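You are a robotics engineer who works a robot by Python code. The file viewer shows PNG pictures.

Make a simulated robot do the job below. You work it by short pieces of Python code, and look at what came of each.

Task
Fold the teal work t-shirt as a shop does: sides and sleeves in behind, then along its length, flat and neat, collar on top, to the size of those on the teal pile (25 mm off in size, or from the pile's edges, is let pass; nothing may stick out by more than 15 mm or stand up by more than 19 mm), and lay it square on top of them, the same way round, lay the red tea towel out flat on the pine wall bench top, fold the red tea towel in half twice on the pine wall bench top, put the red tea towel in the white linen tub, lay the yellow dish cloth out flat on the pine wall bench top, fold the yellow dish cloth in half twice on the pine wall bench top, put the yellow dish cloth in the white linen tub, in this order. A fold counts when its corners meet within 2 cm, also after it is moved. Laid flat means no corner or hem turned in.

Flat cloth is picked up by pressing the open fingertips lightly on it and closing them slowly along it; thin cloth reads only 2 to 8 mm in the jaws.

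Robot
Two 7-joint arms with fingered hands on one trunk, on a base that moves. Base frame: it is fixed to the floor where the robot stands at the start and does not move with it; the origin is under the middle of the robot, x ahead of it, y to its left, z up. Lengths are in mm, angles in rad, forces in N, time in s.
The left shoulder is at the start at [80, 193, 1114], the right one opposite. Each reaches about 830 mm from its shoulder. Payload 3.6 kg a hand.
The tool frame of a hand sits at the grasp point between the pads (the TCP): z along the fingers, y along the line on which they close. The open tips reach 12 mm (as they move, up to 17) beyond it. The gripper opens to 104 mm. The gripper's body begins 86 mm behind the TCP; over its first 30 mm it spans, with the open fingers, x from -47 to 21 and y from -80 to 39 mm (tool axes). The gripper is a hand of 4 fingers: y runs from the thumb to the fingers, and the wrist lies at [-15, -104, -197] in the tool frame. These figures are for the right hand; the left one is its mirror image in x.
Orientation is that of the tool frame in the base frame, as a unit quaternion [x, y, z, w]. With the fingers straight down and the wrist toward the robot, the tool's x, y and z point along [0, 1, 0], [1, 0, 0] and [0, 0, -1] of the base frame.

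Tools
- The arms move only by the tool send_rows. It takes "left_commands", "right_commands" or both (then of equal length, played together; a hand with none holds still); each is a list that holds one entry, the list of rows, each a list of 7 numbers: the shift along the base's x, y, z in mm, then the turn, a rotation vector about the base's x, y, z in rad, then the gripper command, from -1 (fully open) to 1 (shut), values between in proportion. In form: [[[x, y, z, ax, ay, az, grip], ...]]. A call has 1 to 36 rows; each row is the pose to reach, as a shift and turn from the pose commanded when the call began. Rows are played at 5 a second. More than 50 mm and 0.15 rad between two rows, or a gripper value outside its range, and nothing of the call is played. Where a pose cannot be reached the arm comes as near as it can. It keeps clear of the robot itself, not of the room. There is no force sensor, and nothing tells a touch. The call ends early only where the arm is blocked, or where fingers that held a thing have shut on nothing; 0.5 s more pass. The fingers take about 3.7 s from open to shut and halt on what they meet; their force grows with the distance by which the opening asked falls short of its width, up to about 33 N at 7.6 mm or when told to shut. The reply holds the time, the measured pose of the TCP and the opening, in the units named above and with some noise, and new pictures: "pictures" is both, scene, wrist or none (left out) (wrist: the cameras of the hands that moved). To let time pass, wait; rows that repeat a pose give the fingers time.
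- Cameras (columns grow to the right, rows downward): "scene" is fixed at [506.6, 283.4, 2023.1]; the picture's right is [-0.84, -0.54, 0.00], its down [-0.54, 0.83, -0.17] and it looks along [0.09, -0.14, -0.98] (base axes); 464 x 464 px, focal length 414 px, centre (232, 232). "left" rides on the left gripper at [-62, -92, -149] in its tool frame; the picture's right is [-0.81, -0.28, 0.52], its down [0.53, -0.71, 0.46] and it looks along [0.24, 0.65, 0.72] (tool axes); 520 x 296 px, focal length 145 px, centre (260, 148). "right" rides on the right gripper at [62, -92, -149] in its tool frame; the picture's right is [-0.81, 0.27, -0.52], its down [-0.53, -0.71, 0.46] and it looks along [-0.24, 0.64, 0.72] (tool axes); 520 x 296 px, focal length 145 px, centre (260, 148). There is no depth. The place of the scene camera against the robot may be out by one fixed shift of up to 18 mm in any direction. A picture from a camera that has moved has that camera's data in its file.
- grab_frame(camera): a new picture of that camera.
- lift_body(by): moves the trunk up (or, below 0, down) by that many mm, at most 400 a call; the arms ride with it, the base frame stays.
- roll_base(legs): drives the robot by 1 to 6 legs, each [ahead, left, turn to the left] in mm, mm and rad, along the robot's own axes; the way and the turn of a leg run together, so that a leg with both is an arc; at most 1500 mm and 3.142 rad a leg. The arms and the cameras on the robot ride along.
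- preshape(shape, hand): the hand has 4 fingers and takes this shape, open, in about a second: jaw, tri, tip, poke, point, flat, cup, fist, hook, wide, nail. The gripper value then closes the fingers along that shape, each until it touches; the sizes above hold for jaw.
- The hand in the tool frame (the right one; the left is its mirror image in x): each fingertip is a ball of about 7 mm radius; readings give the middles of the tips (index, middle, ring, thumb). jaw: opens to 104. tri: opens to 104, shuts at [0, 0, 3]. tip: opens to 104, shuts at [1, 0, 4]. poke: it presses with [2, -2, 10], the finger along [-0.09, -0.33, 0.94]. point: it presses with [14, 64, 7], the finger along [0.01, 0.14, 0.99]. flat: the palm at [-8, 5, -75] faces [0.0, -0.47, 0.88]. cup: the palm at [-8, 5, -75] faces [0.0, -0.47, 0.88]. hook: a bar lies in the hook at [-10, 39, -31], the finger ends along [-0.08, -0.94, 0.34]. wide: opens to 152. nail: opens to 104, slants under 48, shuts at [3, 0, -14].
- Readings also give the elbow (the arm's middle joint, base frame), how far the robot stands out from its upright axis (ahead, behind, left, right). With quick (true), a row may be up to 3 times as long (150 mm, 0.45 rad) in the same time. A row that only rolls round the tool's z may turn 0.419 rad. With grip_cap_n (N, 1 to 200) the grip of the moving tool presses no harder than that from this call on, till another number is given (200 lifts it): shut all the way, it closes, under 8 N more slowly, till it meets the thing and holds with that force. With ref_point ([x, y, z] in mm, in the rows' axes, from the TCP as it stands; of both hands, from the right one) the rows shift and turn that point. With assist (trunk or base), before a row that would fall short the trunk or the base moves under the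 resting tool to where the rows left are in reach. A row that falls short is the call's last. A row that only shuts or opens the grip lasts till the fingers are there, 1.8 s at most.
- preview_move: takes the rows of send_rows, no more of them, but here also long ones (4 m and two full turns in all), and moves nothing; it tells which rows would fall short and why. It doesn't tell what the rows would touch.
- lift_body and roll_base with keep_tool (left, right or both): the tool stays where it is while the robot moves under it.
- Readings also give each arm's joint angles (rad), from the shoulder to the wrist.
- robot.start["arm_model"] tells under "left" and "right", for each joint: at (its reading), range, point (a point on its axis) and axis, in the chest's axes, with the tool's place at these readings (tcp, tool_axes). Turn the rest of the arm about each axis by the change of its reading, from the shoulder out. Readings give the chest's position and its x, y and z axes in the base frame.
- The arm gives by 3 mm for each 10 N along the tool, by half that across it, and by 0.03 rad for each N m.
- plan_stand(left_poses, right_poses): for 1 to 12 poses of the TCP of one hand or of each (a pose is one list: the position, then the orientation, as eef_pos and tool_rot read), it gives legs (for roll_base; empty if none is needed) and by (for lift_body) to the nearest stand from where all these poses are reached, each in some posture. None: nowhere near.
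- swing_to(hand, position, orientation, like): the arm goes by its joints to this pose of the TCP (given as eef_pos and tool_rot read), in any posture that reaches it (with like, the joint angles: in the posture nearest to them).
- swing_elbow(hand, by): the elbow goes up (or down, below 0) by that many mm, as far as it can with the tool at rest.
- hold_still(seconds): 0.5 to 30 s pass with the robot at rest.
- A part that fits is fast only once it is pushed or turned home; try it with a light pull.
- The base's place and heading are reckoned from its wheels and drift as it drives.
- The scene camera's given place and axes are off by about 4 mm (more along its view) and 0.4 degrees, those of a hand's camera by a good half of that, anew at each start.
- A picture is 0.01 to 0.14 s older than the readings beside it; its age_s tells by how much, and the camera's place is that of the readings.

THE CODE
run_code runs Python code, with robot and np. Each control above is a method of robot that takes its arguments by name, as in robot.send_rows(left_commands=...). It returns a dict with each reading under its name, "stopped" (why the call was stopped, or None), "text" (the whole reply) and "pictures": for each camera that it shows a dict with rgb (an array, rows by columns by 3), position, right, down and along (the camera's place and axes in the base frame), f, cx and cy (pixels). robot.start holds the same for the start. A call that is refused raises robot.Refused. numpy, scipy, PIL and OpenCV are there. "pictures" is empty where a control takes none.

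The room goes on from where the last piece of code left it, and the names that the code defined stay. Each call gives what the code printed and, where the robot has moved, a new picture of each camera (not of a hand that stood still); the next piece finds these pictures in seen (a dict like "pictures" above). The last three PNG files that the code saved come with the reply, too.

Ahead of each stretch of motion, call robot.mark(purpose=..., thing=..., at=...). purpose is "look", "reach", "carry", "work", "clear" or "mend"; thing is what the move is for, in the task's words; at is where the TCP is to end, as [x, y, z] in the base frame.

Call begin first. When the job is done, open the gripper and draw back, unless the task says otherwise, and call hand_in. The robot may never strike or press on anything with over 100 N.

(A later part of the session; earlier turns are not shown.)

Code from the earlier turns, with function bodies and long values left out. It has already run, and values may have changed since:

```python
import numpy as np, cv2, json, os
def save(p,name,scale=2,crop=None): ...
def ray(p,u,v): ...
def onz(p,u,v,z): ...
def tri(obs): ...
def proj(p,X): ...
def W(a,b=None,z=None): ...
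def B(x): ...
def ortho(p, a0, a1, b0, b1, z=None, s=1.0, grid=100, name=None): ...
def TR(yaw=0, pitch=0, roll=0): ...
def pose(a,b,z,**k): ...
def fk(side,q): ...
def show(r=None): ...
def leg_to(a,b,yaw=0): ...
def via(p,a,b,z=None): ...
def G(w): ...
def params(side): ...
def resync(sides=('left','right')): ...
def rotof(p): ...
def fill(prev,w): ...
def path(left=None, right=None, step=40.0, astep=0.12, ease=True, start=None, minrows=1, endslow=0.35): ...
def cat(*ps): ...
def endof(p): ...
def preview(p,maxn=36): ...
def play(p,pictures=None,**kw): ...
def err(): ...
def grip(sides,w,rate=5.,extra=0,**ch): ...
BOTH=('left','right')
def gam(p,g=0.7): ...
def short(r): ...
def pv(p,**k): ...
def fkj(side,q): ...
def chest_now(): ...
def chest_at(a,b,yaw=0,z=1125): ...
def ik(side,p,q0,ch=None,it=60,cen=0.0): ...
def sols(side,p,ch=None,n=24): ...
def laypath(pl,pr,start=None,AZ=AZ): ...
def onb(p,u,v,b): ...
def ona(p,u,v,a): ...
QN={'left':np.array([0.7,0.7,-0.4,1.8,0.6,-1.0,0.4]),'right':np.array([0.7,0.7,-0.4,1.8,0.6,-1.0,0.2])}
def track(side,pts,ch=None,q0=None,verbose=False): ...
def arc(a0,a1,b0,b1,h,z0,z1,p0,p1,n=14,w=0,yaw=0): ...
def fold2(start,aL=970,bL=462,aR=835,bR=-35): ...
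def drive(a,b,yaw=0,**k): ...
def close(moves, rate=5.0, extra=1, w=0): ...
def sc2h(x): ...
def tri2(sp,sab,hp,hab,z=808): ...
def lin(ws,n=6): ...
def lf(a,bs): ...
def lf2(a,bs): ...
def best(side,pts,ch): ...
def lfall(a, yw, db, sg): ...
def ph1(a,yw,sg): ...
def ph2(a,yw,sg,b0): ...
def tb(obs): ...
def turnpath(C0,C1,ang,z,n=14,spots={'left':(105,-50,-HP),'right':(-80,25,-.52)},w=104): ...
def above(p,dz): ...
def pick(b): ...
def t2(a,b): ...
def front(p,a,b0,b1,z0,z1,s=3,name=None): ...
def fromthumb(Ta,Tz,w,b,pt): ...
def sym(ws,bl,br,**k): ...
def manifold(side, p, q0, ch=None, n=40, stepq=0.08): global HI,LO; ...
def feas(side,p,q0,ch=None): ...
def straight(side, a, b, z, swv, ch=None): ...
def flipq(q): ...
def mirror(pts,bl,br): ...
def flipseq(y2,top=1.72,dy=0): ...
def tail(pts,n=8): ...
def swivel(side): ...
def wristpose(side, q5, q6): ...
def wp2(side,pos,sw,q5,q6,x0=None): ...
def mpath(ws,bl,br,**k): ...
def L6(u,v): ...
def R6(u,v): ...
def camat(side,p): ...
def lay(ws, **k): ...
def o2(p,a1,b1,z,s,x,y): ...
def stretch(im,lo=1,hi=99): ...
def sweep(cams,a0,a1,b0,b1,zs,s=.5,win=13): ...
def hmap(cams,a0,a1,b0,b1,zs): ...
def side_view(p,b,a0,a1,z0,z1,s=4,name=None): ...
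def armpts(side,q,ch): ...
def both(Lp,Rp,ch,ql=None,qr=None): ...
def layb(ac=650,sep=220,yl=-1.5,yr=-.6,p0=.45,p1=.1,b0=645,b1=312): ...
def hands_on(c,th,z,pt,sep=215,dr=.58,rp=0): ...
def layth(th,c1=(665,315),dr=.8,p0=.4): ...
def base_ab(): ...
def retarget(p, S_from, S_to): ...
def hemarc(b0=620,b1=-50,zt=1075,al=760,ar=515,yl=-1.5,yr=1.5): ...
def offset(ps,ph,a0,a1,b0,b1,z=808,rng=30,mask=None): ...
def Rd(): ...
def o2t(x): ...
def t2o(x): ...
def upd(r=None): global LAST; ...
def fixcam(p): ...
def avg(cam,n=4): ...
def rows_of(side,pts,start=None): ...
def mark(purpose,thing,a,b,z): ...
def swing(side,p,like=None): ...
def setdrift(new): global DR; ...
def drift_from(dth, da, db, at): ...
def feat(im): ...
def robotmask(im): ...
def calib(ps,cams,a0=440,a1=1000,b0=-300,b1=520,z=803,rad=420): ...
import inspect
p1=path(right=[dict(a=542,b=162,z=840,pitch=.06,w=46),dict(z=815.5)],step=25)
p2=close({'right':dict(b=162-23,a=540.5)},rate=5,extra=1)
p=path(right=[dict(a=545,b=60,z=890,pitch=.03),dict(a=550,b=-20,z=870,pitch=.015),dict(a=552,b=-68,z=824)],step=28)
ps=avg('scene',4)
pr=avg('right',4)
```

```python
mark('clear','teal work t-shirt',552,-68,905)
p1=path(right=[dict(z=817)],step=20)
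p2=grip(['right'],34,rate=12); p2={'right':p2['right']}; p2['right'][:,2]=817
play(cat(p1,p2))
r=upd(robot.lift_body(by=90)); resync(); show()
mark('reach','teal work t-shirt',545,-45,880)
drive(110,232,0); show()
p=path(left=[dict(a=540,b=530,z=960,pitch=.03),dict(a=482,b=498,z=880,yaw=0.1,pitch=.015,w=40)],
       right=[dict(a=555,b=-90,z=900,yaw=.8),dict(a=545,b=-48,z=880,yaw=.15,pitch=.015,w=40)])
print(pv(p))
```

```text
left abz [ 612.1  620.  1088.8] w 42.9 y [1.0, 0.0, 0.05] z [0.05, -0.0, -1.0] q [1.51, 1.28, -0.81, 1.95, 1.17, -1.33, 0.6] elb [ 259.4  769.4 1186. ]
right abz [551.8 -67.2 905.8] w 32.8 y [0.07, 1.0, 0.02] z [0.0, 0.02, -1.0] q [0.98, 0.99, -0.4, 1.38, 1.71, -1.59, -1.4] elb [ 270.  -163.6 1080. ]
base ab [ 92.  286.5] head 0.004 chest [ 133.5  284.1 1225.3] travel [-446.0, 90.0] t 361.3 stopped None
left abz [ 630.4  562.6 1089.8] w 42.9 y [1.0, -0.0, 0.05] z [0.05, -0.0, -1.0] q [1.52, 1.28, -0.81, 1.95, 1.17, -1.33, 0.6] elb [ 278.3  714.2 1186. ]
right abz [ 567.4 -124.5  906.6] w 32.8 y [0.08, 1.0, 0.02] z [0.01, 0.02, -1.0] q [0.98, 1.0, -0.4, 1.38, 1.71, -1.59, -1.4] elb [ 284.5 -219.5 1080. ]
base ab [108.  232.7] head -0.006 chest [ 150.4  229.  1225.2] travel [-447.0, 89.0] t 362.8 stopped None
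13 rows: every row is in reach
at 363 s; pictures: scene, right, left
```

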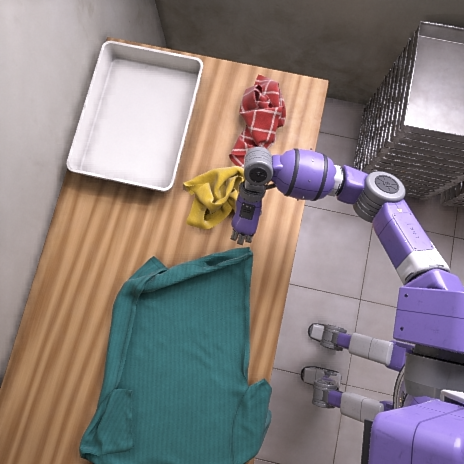

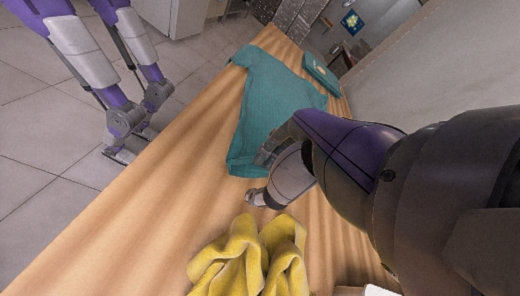

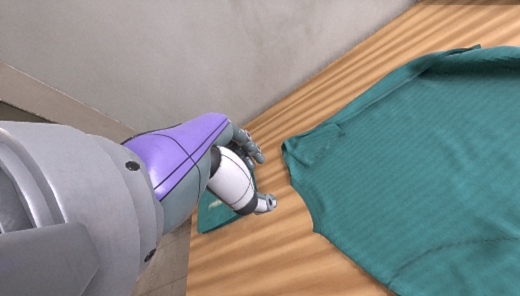

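```python
ps=avg('scene',6); pl=avg('left',3); pr=avg('right',3)
setdrift(calib(ps,[pl,pr]))
ortho(ps,500,720,-110,110,805,4,20,'o.png')
p=path(left=[dict(a=540,b=530,z=960,pitch=.03),dict(a=482,b=498,z=880,yaw=0.1,pitch=.015,w=40)],
       right=[dict(a=555,b=-90,z=900,yaw=.8),dict(a=545,b=-48,z=880,yaw=.15,pitch=.015,w=40)])
play(p); show()
pl=avg('left',4); pr=avg('right',4)
ortho(pl,400,620,380,600,804,4,20,'o2.png')
ortho(pr,500,720,-110,110,805,4,20,'o3.png')
```

```text
drift [-0.   0.3  0.6] fit 0.646
left abz [482.7 499.1 880.7] w 40.8 y [1.0, 0.1, 0.01] z [0.01, -0.0, -1.0] q [0.94, 1.45, -1.09, 2.4, 0.4, -1.05, 1.35] elb [ 202.3  717.2 1170. ]
right abz [544.9 -47.9 880. ] w 39.0 y [0.99, 0.15, 0.01] z [0.02, -0.0, -1.0] q [0.41, 1.02, -0.23, 2.21, 0.65, -1.15, 0.56] elb [ 200.2 -237.6 1048. ]
base ab [105.3 218.9] head 0.015 chest [ 147.7  216.9 1225.2] travel [-447.0, 89.0] t 366.4 stopped None
at 366 s; pictures: scene, right, left, o.png, o2.png, o3.png
```

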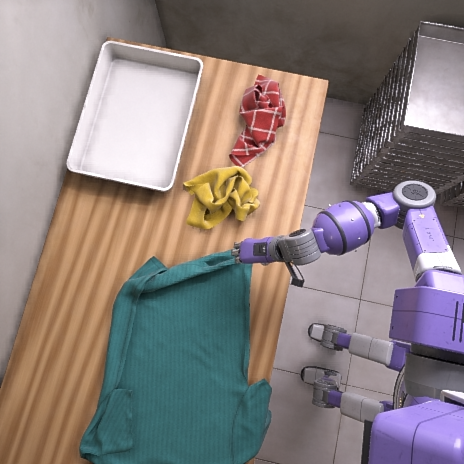

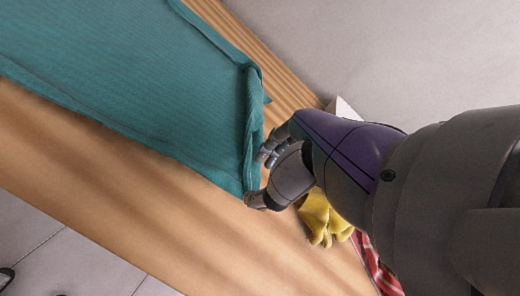

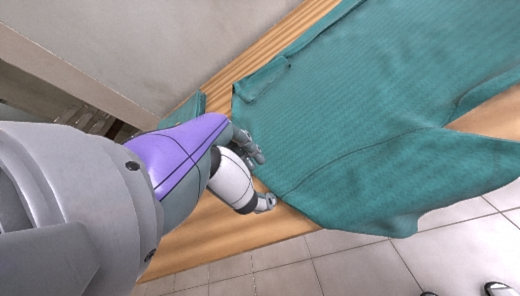

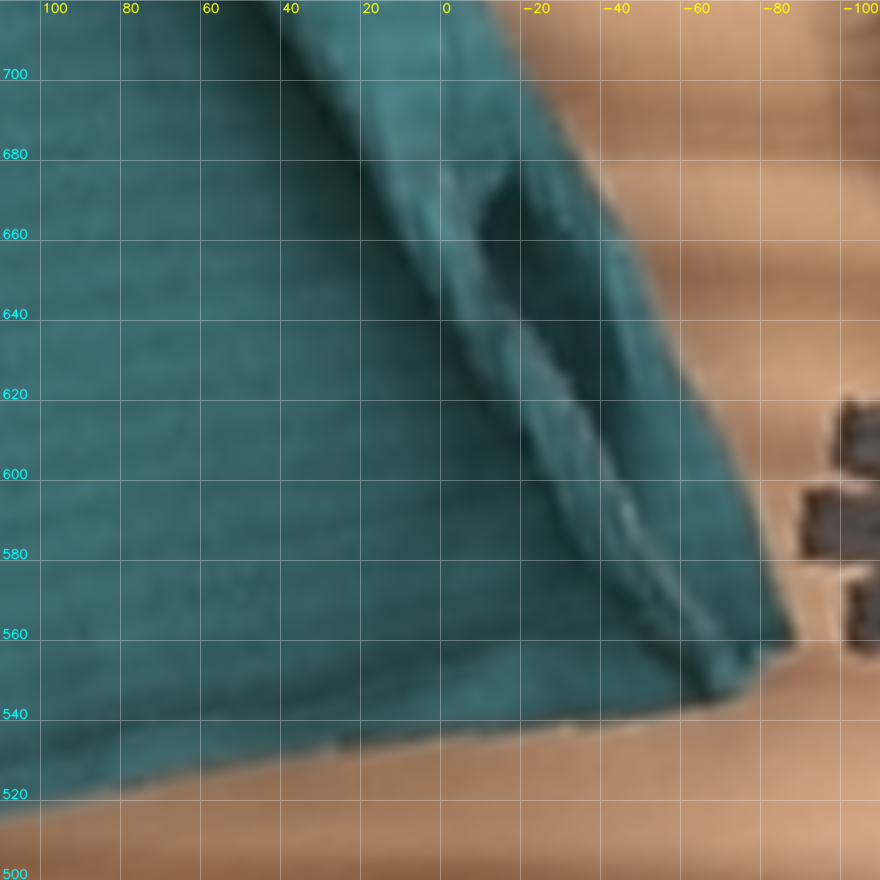

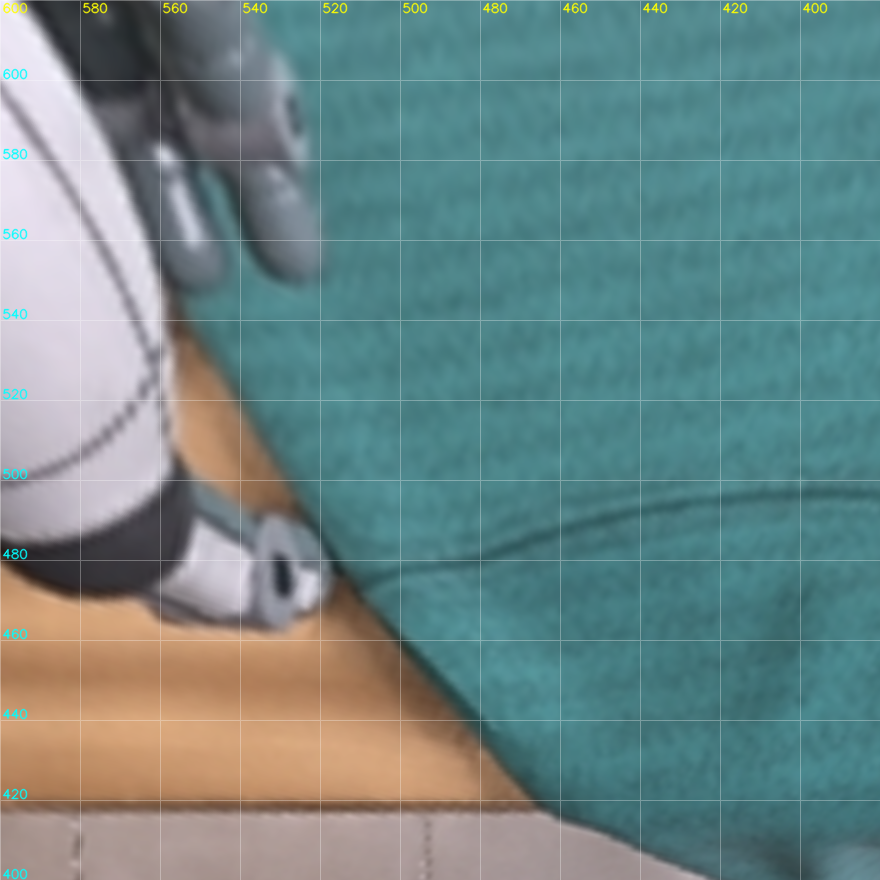

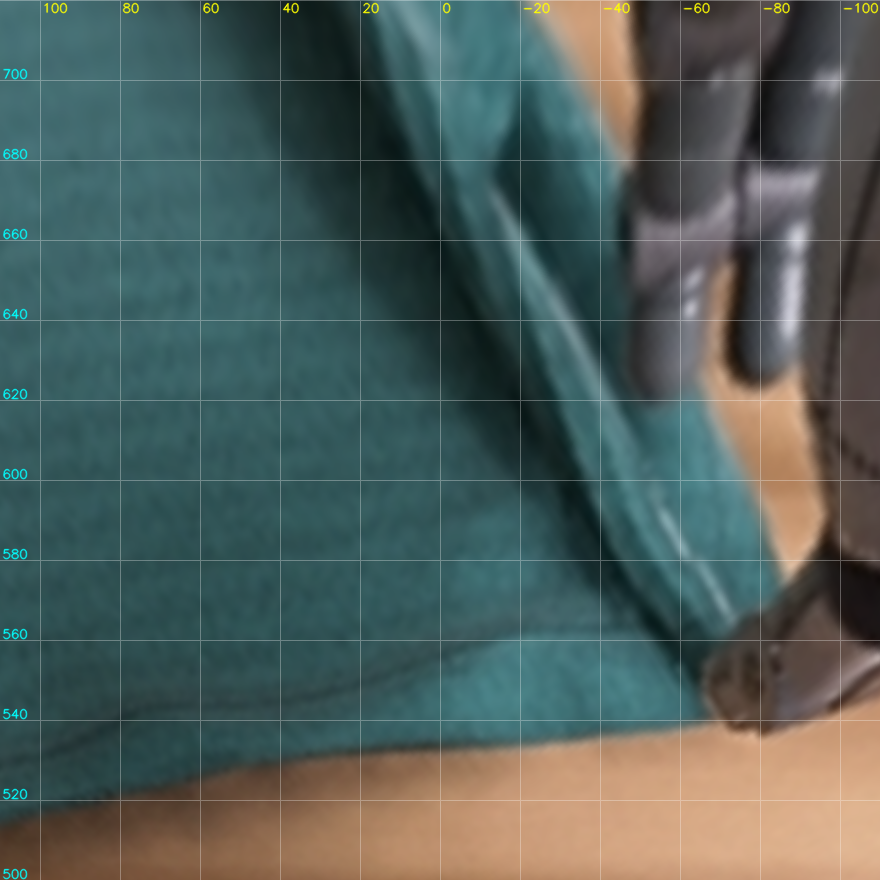

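```python
mark('reach','teal work t-shirt',563,-46,812)
p1=path(left=[dict(a=477,b=491,z=835,w=30),dict(z=811)],right=[dict(a=563,b=-46,z=835,w=26),dict(z=812.3)],step=25)
play(p1)
p2=close({'left':dict(a=480),'right':dict(a=574,b=-44.5)},rate=5,extra=1)
play(p2,grip_cap_n=18); show()
mark('work','teal work t-shirt',600,-45,900)
play(path(left=[dict(a=500,z=880)],right=[dict(a=585,z=880)],step=25)); show()
pl=avg('left',3); pr=avg('right',3); save(pl,'l.png',2); save(pr,'r.png',2)
```

```text
left abz [480.2 491.7 812.9] w 10.1 y [1.0, 0.1, 0.02] z [0.02, -0.0, -1.0] q [0.88, 1.33, -1.22, 2.27, 0.18, -0.99, 1.45] elb [ 213.9  707.1 1130. ]
right abz [574.1 -44.2 813.5] w 8.3 y [0.99, 0.15, 0.01] z [0.02, -0.0, -1.0] q [0.48, 0.87, -0.36, 1.98, 0.55, -1.03, 0.46] elb [ 213.2 -207.1 1010. ]
base ab [105.3 218.9] head 0.015 chest [ 147.2  216.7 1224.8] travel [-447.0, 89.0] t 369.8 stopped None
left abz [500.  491.8 880.7] w 4.2 y [1.0, 0.1, 0.01] z [0.01, -0.0, -1.0] q [1.01, 1.39, -1.11, 2.37, 0.44, -1.09, 1.32] elb [ 215.6  712.9 1156. ]
right abz [584.2 -44.1 880. ] w 3.6 y [0.99, 0.15, 0.01] z [0.02, -0.0, -1.0] q [0.59, 0.93, -0.32, 2.08, 0.66, -1.2, 0.48] elb [ 233.9 -218.  1030. ]
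base ab [105.3 218.9] head 0.015 chest [ 147.9  216.8 1224.7] travel [-447.0, 89.0] t 371.3 stopped None
at 372 s; pictures: scene, right, left, l.png, r.png
```

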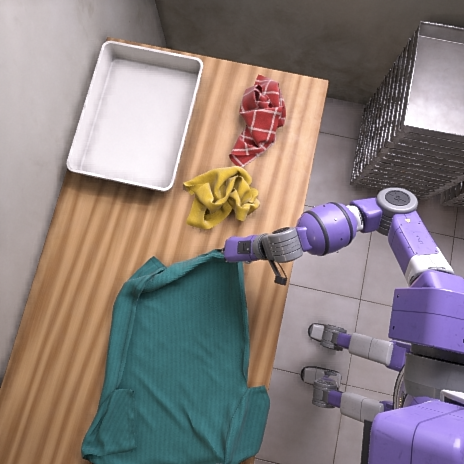

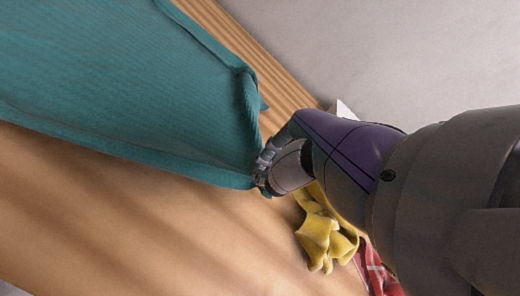

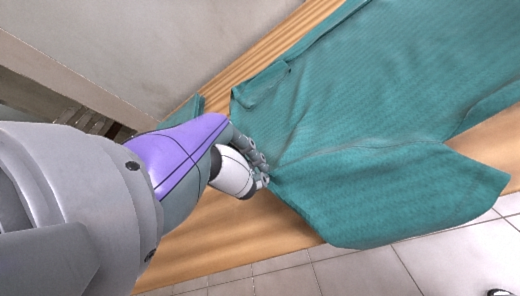

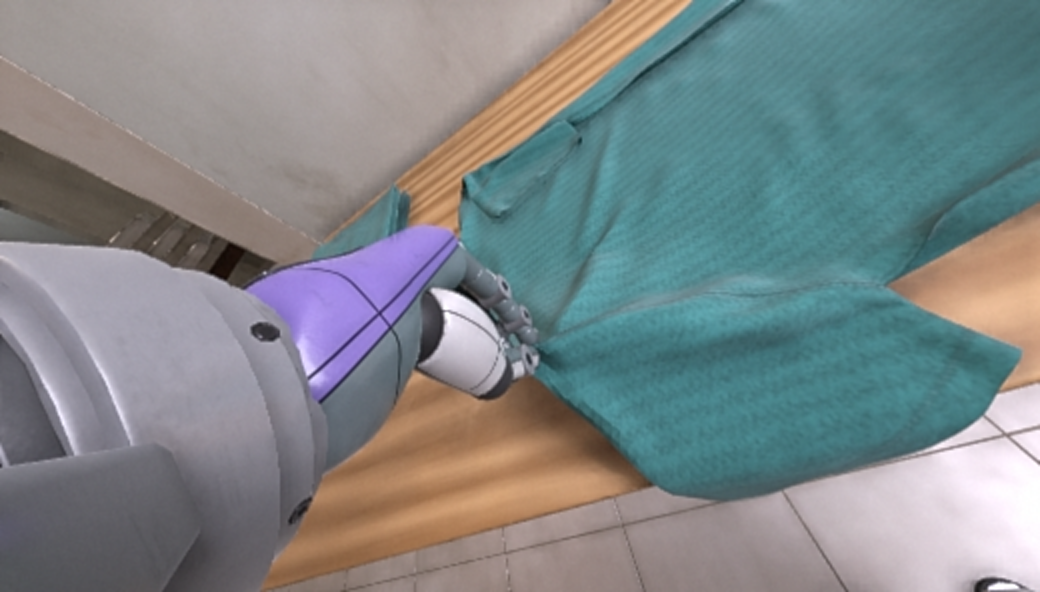

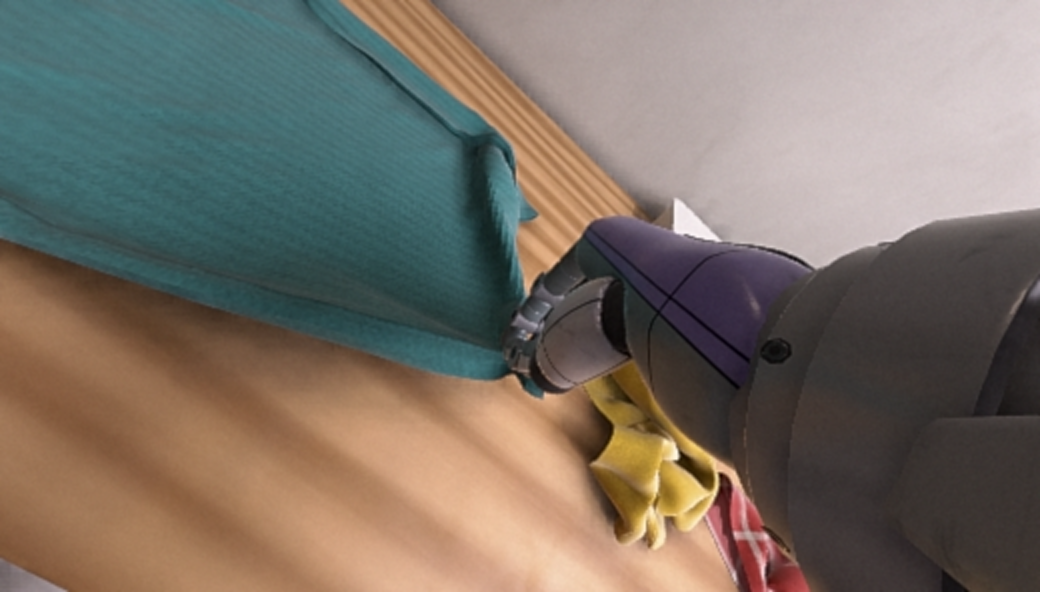

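```python
mark('work','teal work t-shirt',940,-22,1385)
p=path(left=[(600,500,1050,.08,.2),(700,515,1200,.03,.5),(810,525,1305,0,.8)],
       right=[(655,-42,1050,.08,.2),(725,-30,1200,.03,.5),(810,-22,1305,0,.8)],step=45)
print(pv(p)); play(p); show()
r=upd(robot.lift_body(by=80)); resync(); show()
drive(245,240,0); show()
pl=avg('left',3); pr=avg('right',3); save(pl,'l.png',2); save(pr,'r.png',2)
```

```text
14 rows: every row is in reach
left abz [ 811.1  526.1 1305.3] w 3.9 y [0.69, 0.0, 0.72] z [0.72, 0.0, -0.69] q [1.81, 0.86, -0.78, 1.51, 0.69, -0.91, 0.55] elb [ 380.7  635.2 1199. ]
right abz [ 809.9  -21.5 1305. ] w 3.6 y [0.69, -0.0, 0.72] z [0.72, -0.0, -0.69] q [1.62, 0.57, -0.43, 1.62, 0.41, -1.18, 0.42] elb [ 432.3 -130.9 1147. ]
base ab [105.3 218.9] head 0.015 chest [ 147.9  216.8 1224.7] travel [-447.0, 89.0] t 375.0 stopped None
left abz [ 813.3  526.  1380.9] w 3.9 y [0.7, -0.0, 0.72] z [0.72, -0.01, -0.7] q [1.46, 0.58, -0.46, 1.26, 0.58, -0.92, 0.23] elb [ 377.8  574.2 1258. ]
right abz [ 812.6  -21.  1380.7] w 3.6 y [0.7, 0.0, 0.72] z [0.72, -0.0, -0.7] q [1.38, 0.39, -0.3, 1.39, 0.32, -1.07, 0.24] elb [ 406.6  -83.7 1231. ]
base ab [105.3 218.9] head 0.015 chest [ 100.6  216.2 1308.5] travel [-527.0, 9.0] t 376.6 stopped None
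left abz [ 952.6  535.7 1385.3] w 3.9 y [0.69, -0.01, 0.72] z [0.72, -0.02, -0.69] q [1.46, 0.59, -0.46, 1.27, 0.58, -0.92, 0.23] elb [ 521.2  591.9 1259. ]
right abz [ 943.5  -11.3 1385.4] w 3.6 y [0.7, -0.01, 0.72] z [0.72, -0.01, -0.7] q [1.39, 0.39, -0.3, 1.39, 0.33, -1.08, 0.24] elb [ 540.3  -67.  1234. ]
base ab [248.3 237.1] head -0.003 chest [ 236.6  237.7 1308.6] travel [-527.0, 9.0] t 378.6 stopped None
at 379 s; pictures: scene, right, left, l.png, r.png
```

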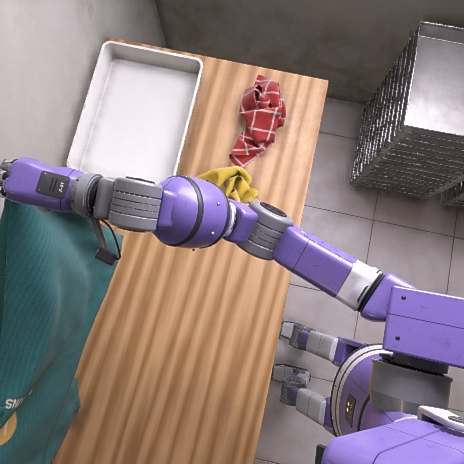

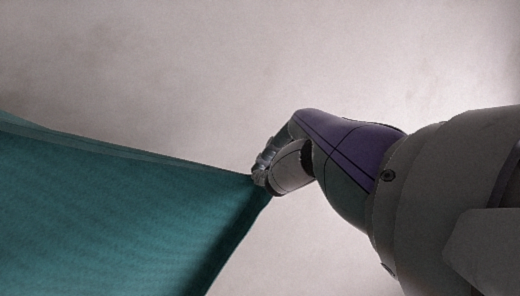

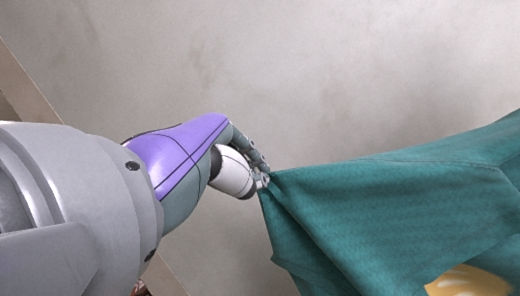

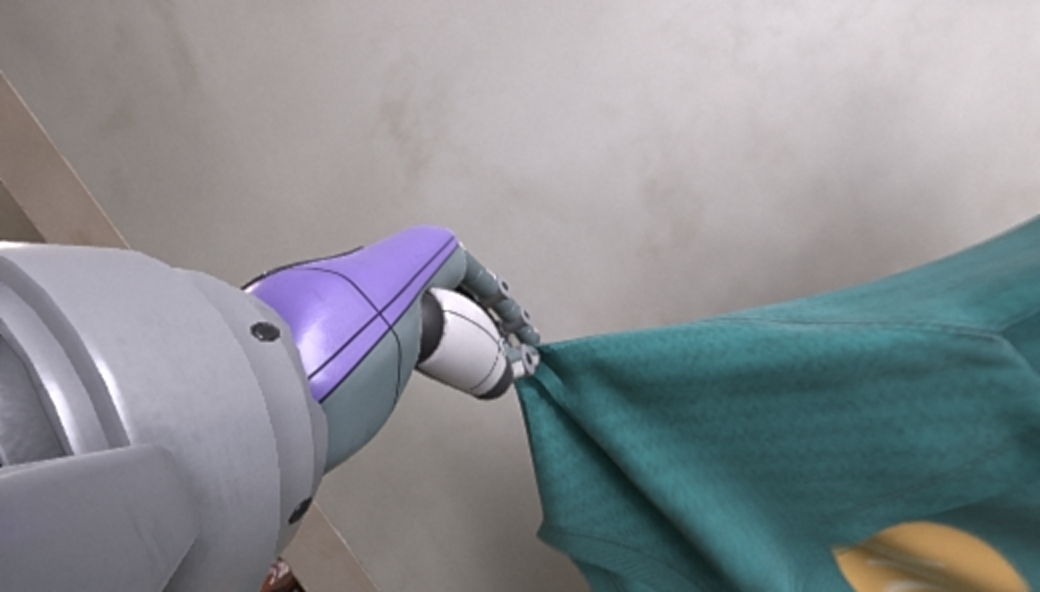

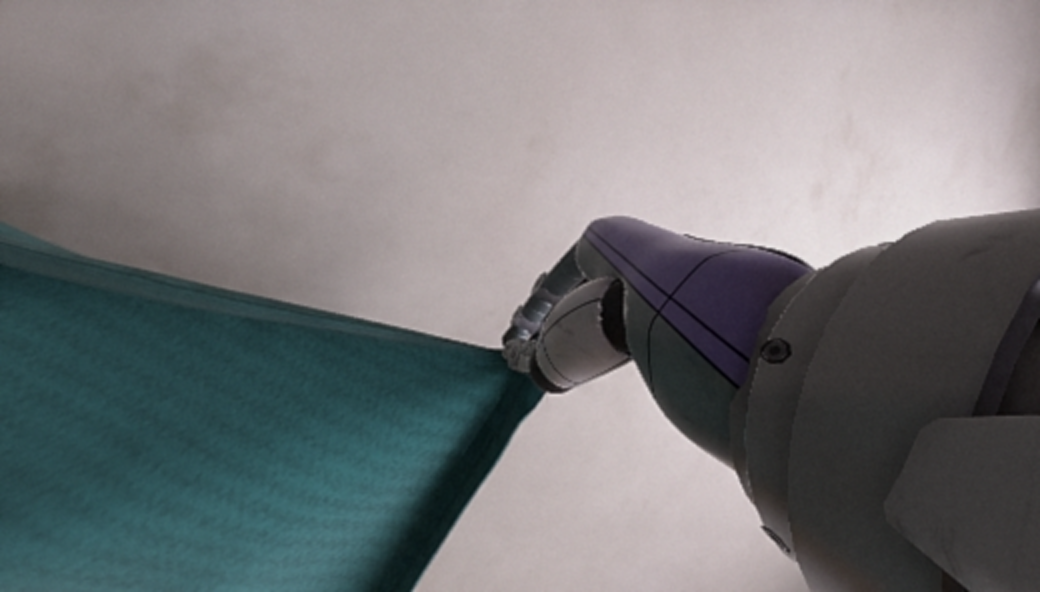

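```python
ps=avg('scene',6)
save(ps,'s.png',4,crop=(0,170,180,464))
front(ps,945,-150,650,780,1400,s=1.3,name='f.png') if 'a' in inspect.signature(front).parameters else None
```

```text
at 382 s; pictures: s.png, f.png
```

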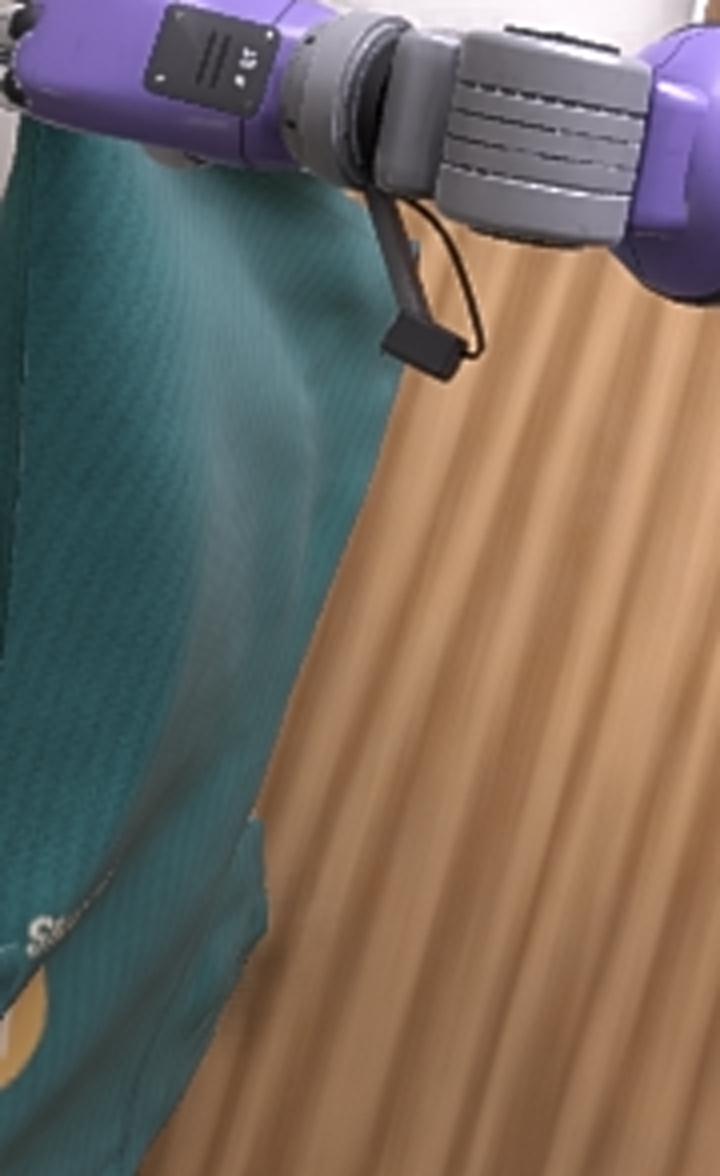

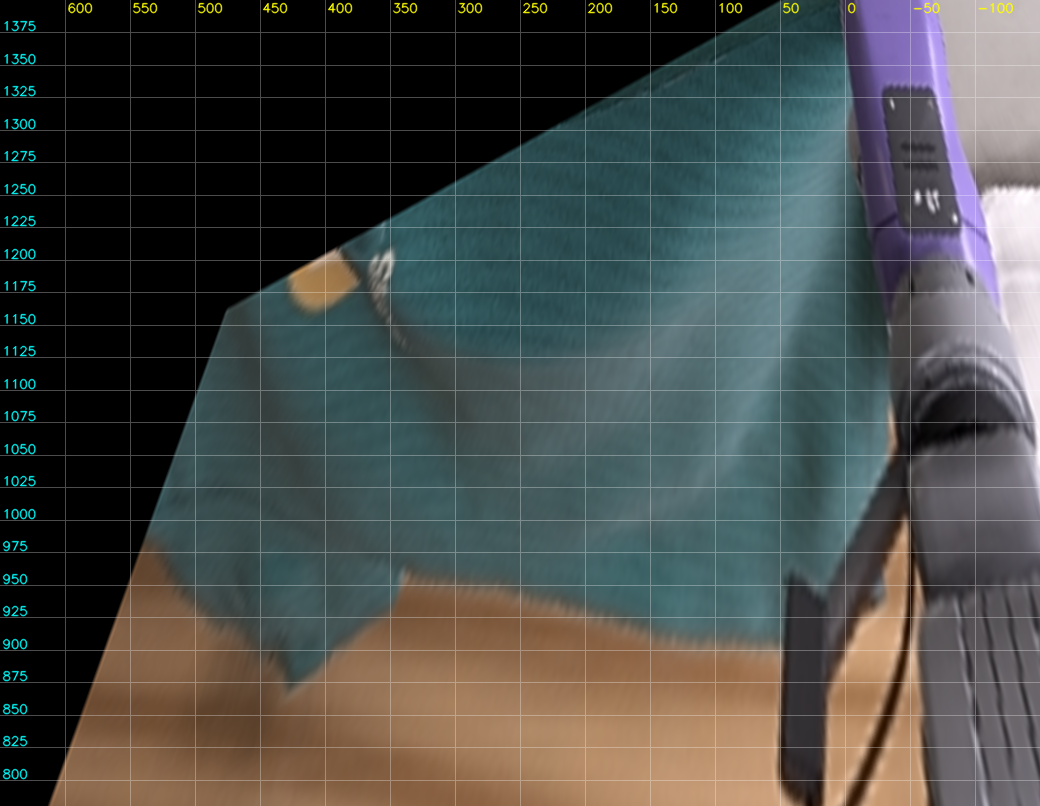

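```python
mark('work','teal work t-shirt',590,-15,945)
p=sym([(1015,1385,.92),(1005,1355,.92),(900,1245,.7),(760,1095,.4),(650,990,.12),(595,950,.015)],538,-14,step=42)
print(pv(p))
```

```text
18 rows: every row is in reach
at 382 s; pictures: scene
```

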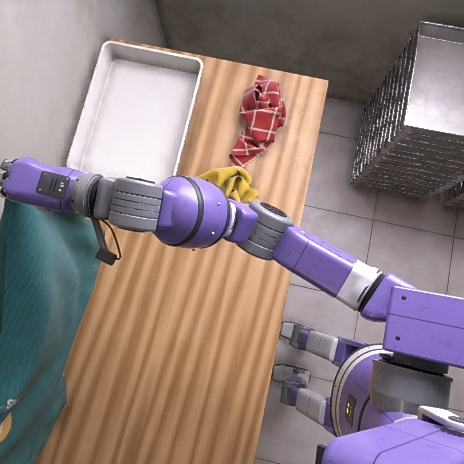

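```python
p=sym([(1015,1385,.92),(1005,1355,.92),(900,1245,.7),(760,1105,.4),(660,1025,.15),(610,1000,.05)],538,-14,step=42)
play(p); show()
ps=avg('scene',4); pl=avg('left',3); pr=avg('right',3); save(pl,'l.png',2); save(pr,'r.png',2)
ortho(ps,380,1160,-200,660,803,1.2,50,'o.png')
```

```text
left abz [610.9 538.1 999.6] w 3.9 y [1.0, 0.0, 0.05] z [0.05, -0.01, -1.0] q [-0.08, 1.18, -0.01, 2.33, 0.64, -1.12, 0.79] elb [ 257.3  718.3 1182. ]
right abz [611.4 -14.  999.5] w 3.6 y [1.0, -0.0, 0.05] z [0.05, -0.0, -1.0] q [0.09, 0.71, -0.04, 2.39, 0.47, -1.49, 0.52] elb [ 270.  -158.2 1067. ]
base ab [248.6 237.1] head -0.003 chest [ 237.5  237.7 1308.6] travel [-527.0, 9.0] t 386.5 stopped None
at 387 s; pictures: scene, right, left, l.png, r.png, o.png
```

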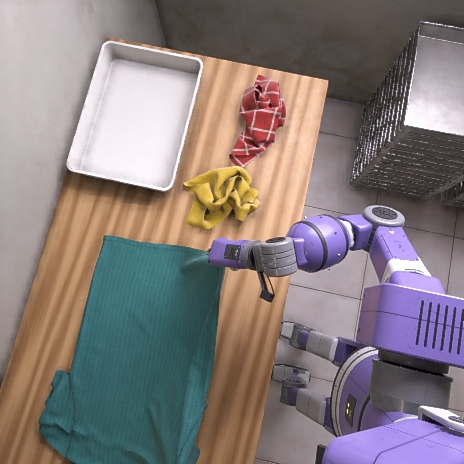

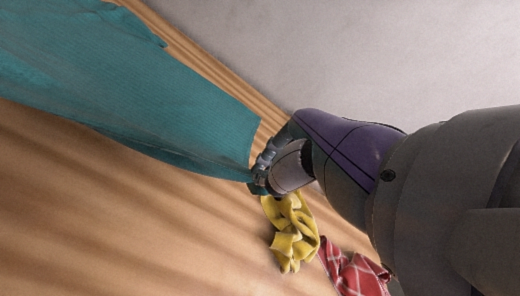

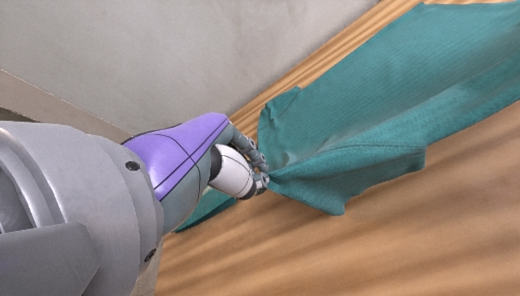

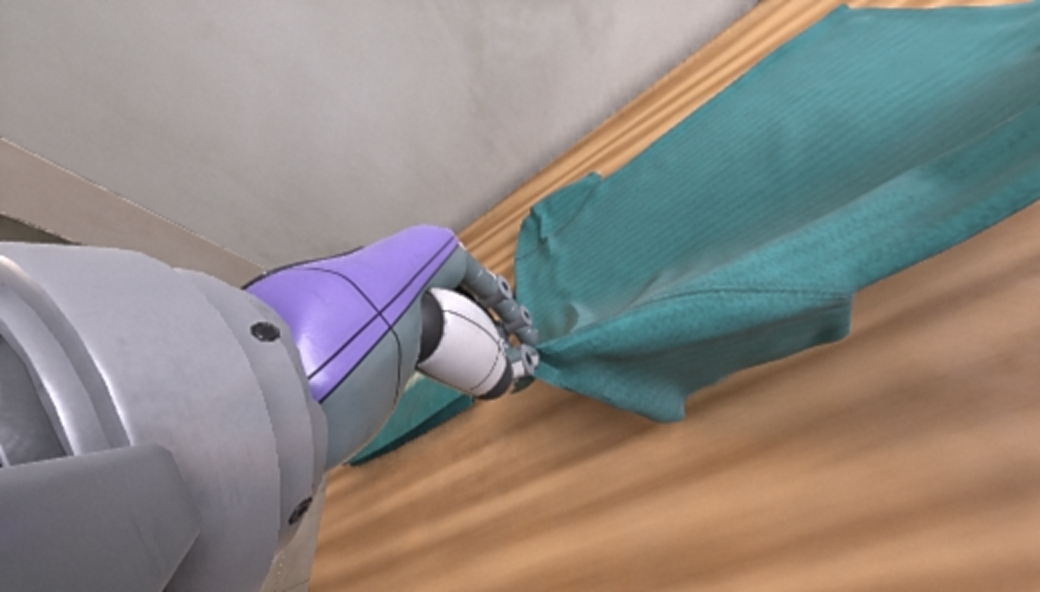

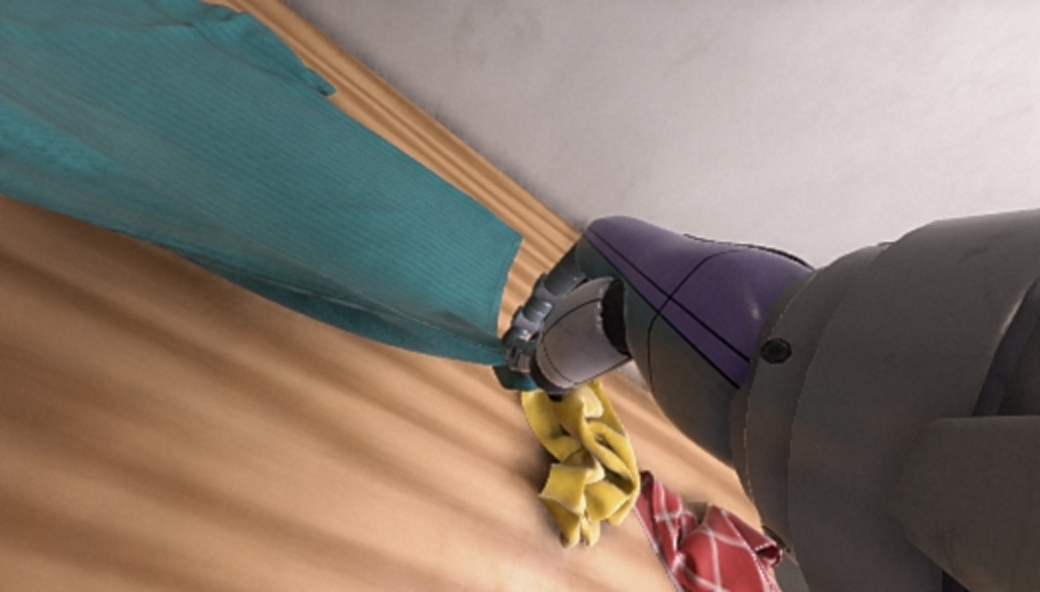

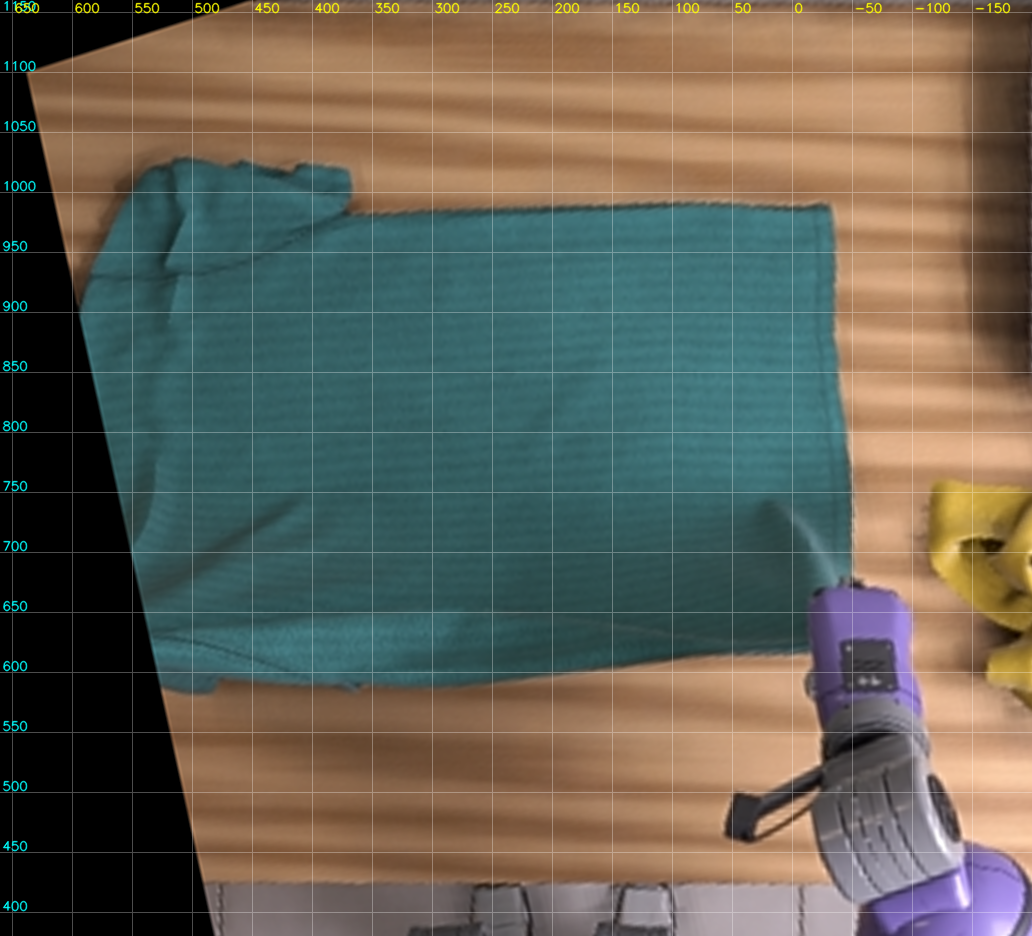

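```python
mark('work','teal work t-shirt',405,-14,1000)
drive(42,237,0); show()
ps=avg('scene',4); pl=avg('left',3); pr=avg('right',3); save(pl,'l.png',2); save(pr,'r.png',2)
ortho(ps,300,1080,-200,660,803,1.2,50,'o.png')
```

```text
left abz [400.6 536.8 999.8] w 3.9 y [1.0, 0.0, 0.05] z [0.05, -0.0, -1.0] q [-0.07, 1.18, -0.02, 2.33, 0.65, -1.12, 0.79] elb [  48.6  716.5 1182. ]
right abz [401.1 -15.3 999.6] w 3.6 y [1.0, -0.0, 0.05] z [0.05, -0.0, -1.0] q [0.09, 0.71, -0.04, 2.39, 0.47, -1.49, 0.52] elb [  61.3 -160.  1067. ]
base ab [ 39.2 237.9] head -0.003 chest [  27.2  236.  1308.6] travel [-527.0, 9.0] t 388.9 stopped None
at 389 s; pictures: scene, right, left, l.png, r.png, o.png
```

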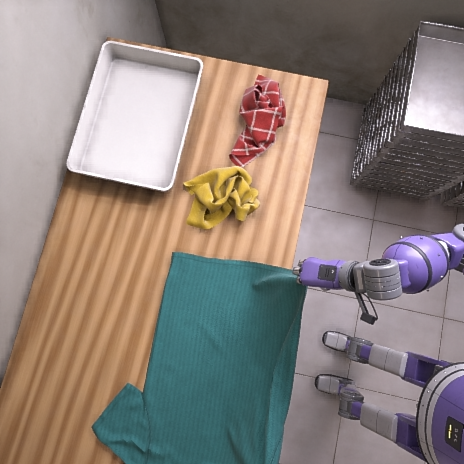

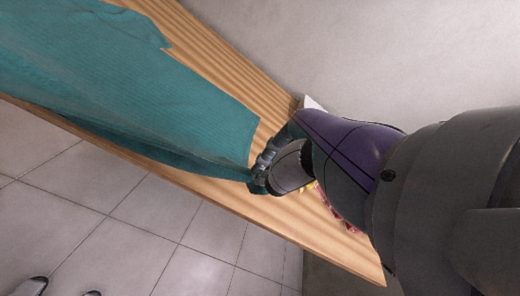

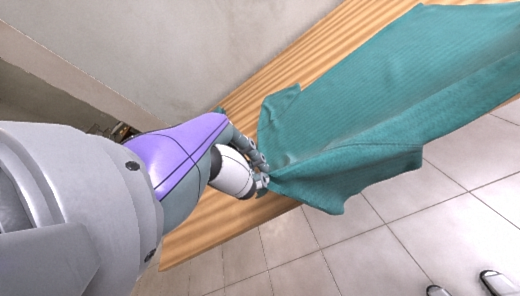

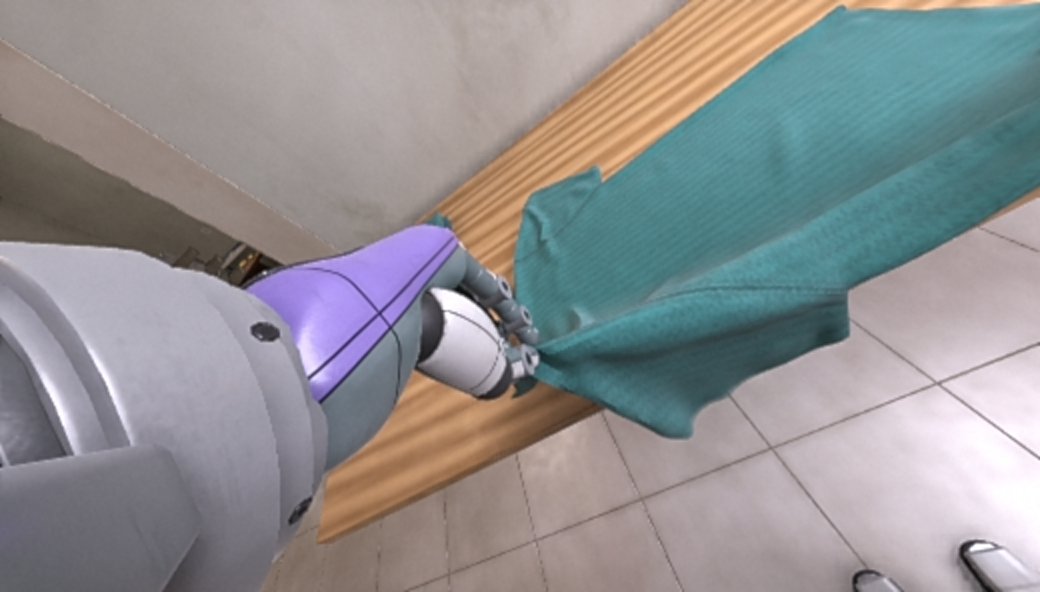

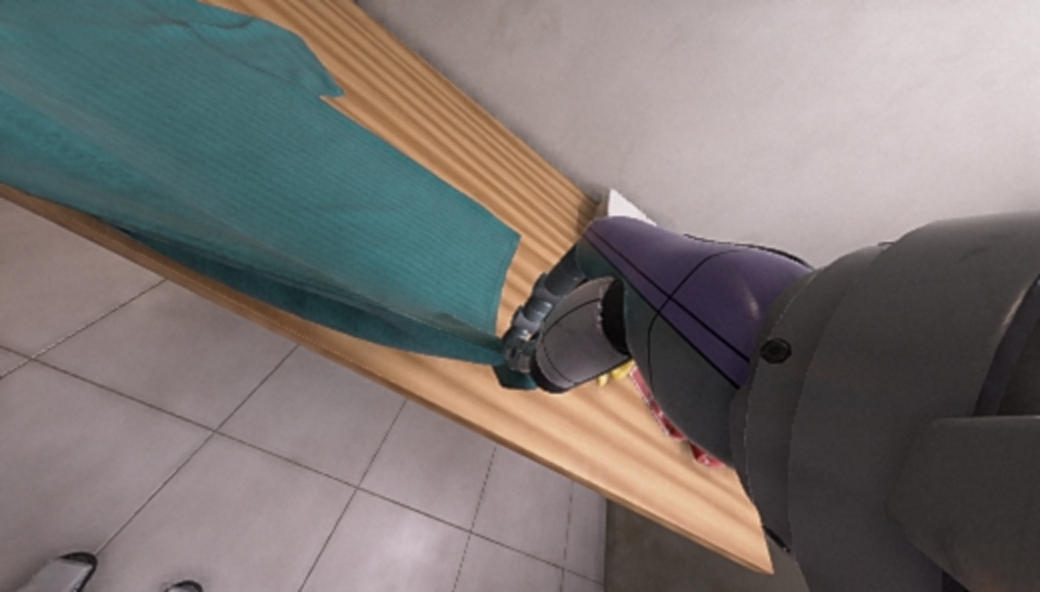

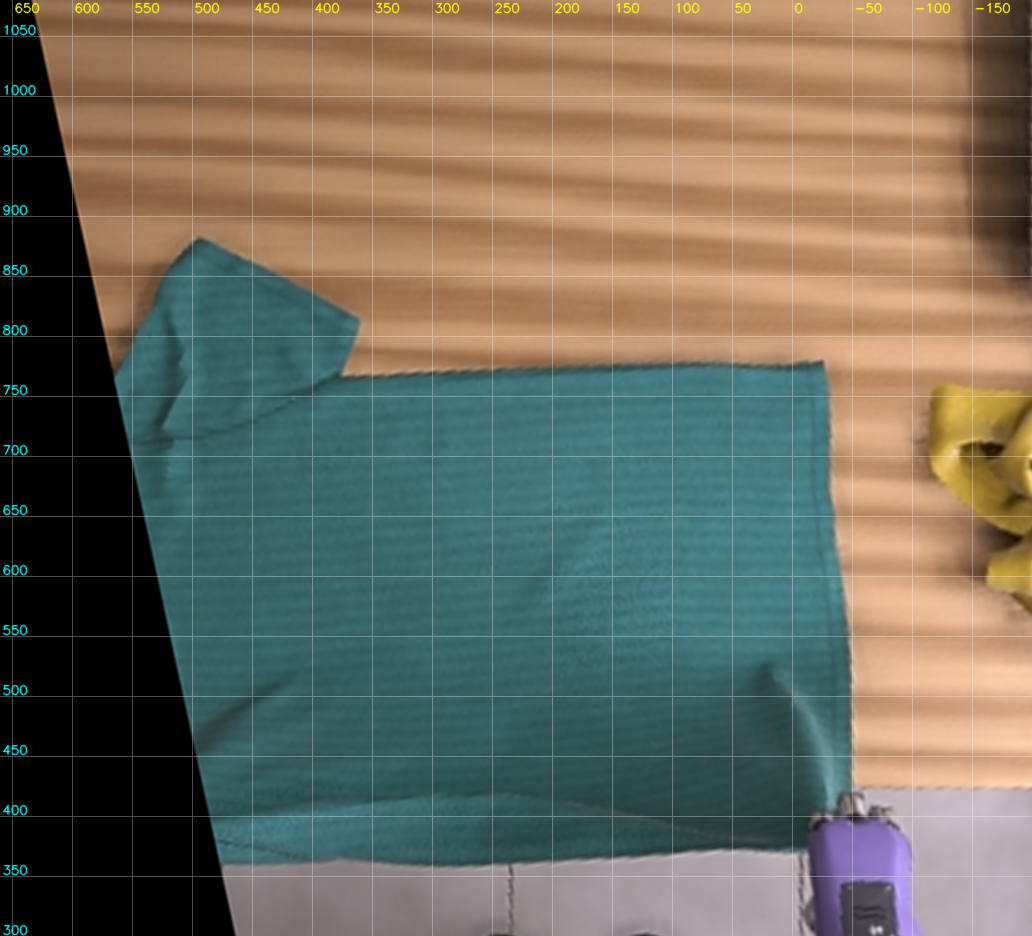

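```python
mark('work','teal work t-shirt',348,-14,808)
p1=path(left=[dict(a=372,z=900,pitch=0),dict(a=352,z=808,pitch=0)],right=[dict(a=366,z=900,pitch=0),dict(a=345,z=808,pitch=0)],step=36)
print(pv(p1))
```

```text
8 rows: every row is in reach
at 389 s; pictures: scene
```

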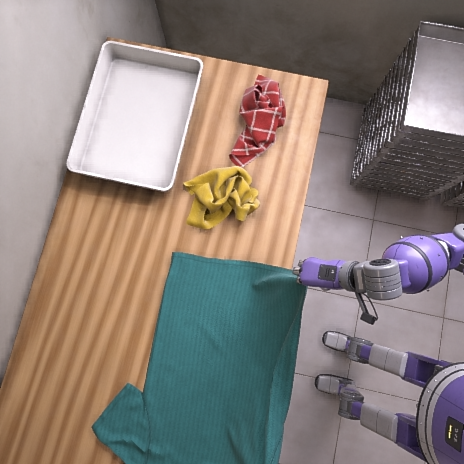

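```python
play(p1); show()
pl=avg('left',2); save(pl,'l0.png',2)
mark('clear','teal work t-shirt',420,-14,930)
p2=grip(BOTH,40,rate=10,extra=1)
p3=path(left=[dict(a=365,z=880),dict(a=440,z=950,pitch=.015)],right=[dict(a=360,z=880),dict(a=440,z=950,pitch=.015)],start=endof(p2))
play(cat(p2,p3)); show()
ps=avg('scene',4); pl=avg('left',3); pr=avg('right',3); save(pl,'l.png',2); save(pr,'r.png',2)
```

```text
left abz [351.6 536.4 807.2] w 3.9 y [1.0, 0.0, 0.0] z [0.0, -0.01, -1.0] q [-0.22, 0.86, -0.25, 1.96, 0.26, -0.76, 0.69] elb [  -4.3  660.  1100. ]
right abz [345.1 -14.3 808. ] w 3.6 y [1.0, 0.0, -0.0] z [-0.0, -0.0, -1.0] q [-0.24, 0.56, -0.15, 2.04, 0.17, -0.92, 0.45] elb [ -31.1 -117.5 1048. ]
base ab [ 38.8 237.9] head -0.003 chest [  27.4  236.2 1308.7] travel [-527.0, 9.0] t 393.0 stopped None
left abz [440.  536.7 949.9] w 37.7 y [1.0, 0.01, 0.01] z [0.01, -0.0, -1.0] q [0.18, 1.0, -0.25, 2.1, 0.6, -1.13, 0.65] elb [  78.3  687.9 1133. ]
right abz [439.9 -15.5 950.2] w 38.5 y [1.0, -0.0, 0.01] z [0.01, -0.0, -1.0] q [0.18, 0.64, -0.14, 2.16, 0.41, -1.38, 0.44] elb [  81.7 -139.3 1053. ]
base ab [ 38.8 237.9] head -0.003 chest [  27.7  236.1 1308.5] travel [-527.0, 9.0] t 397.6 stopped None
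at 398 s; pictures: scene, right, left, l0.png, l.png, r.png
```

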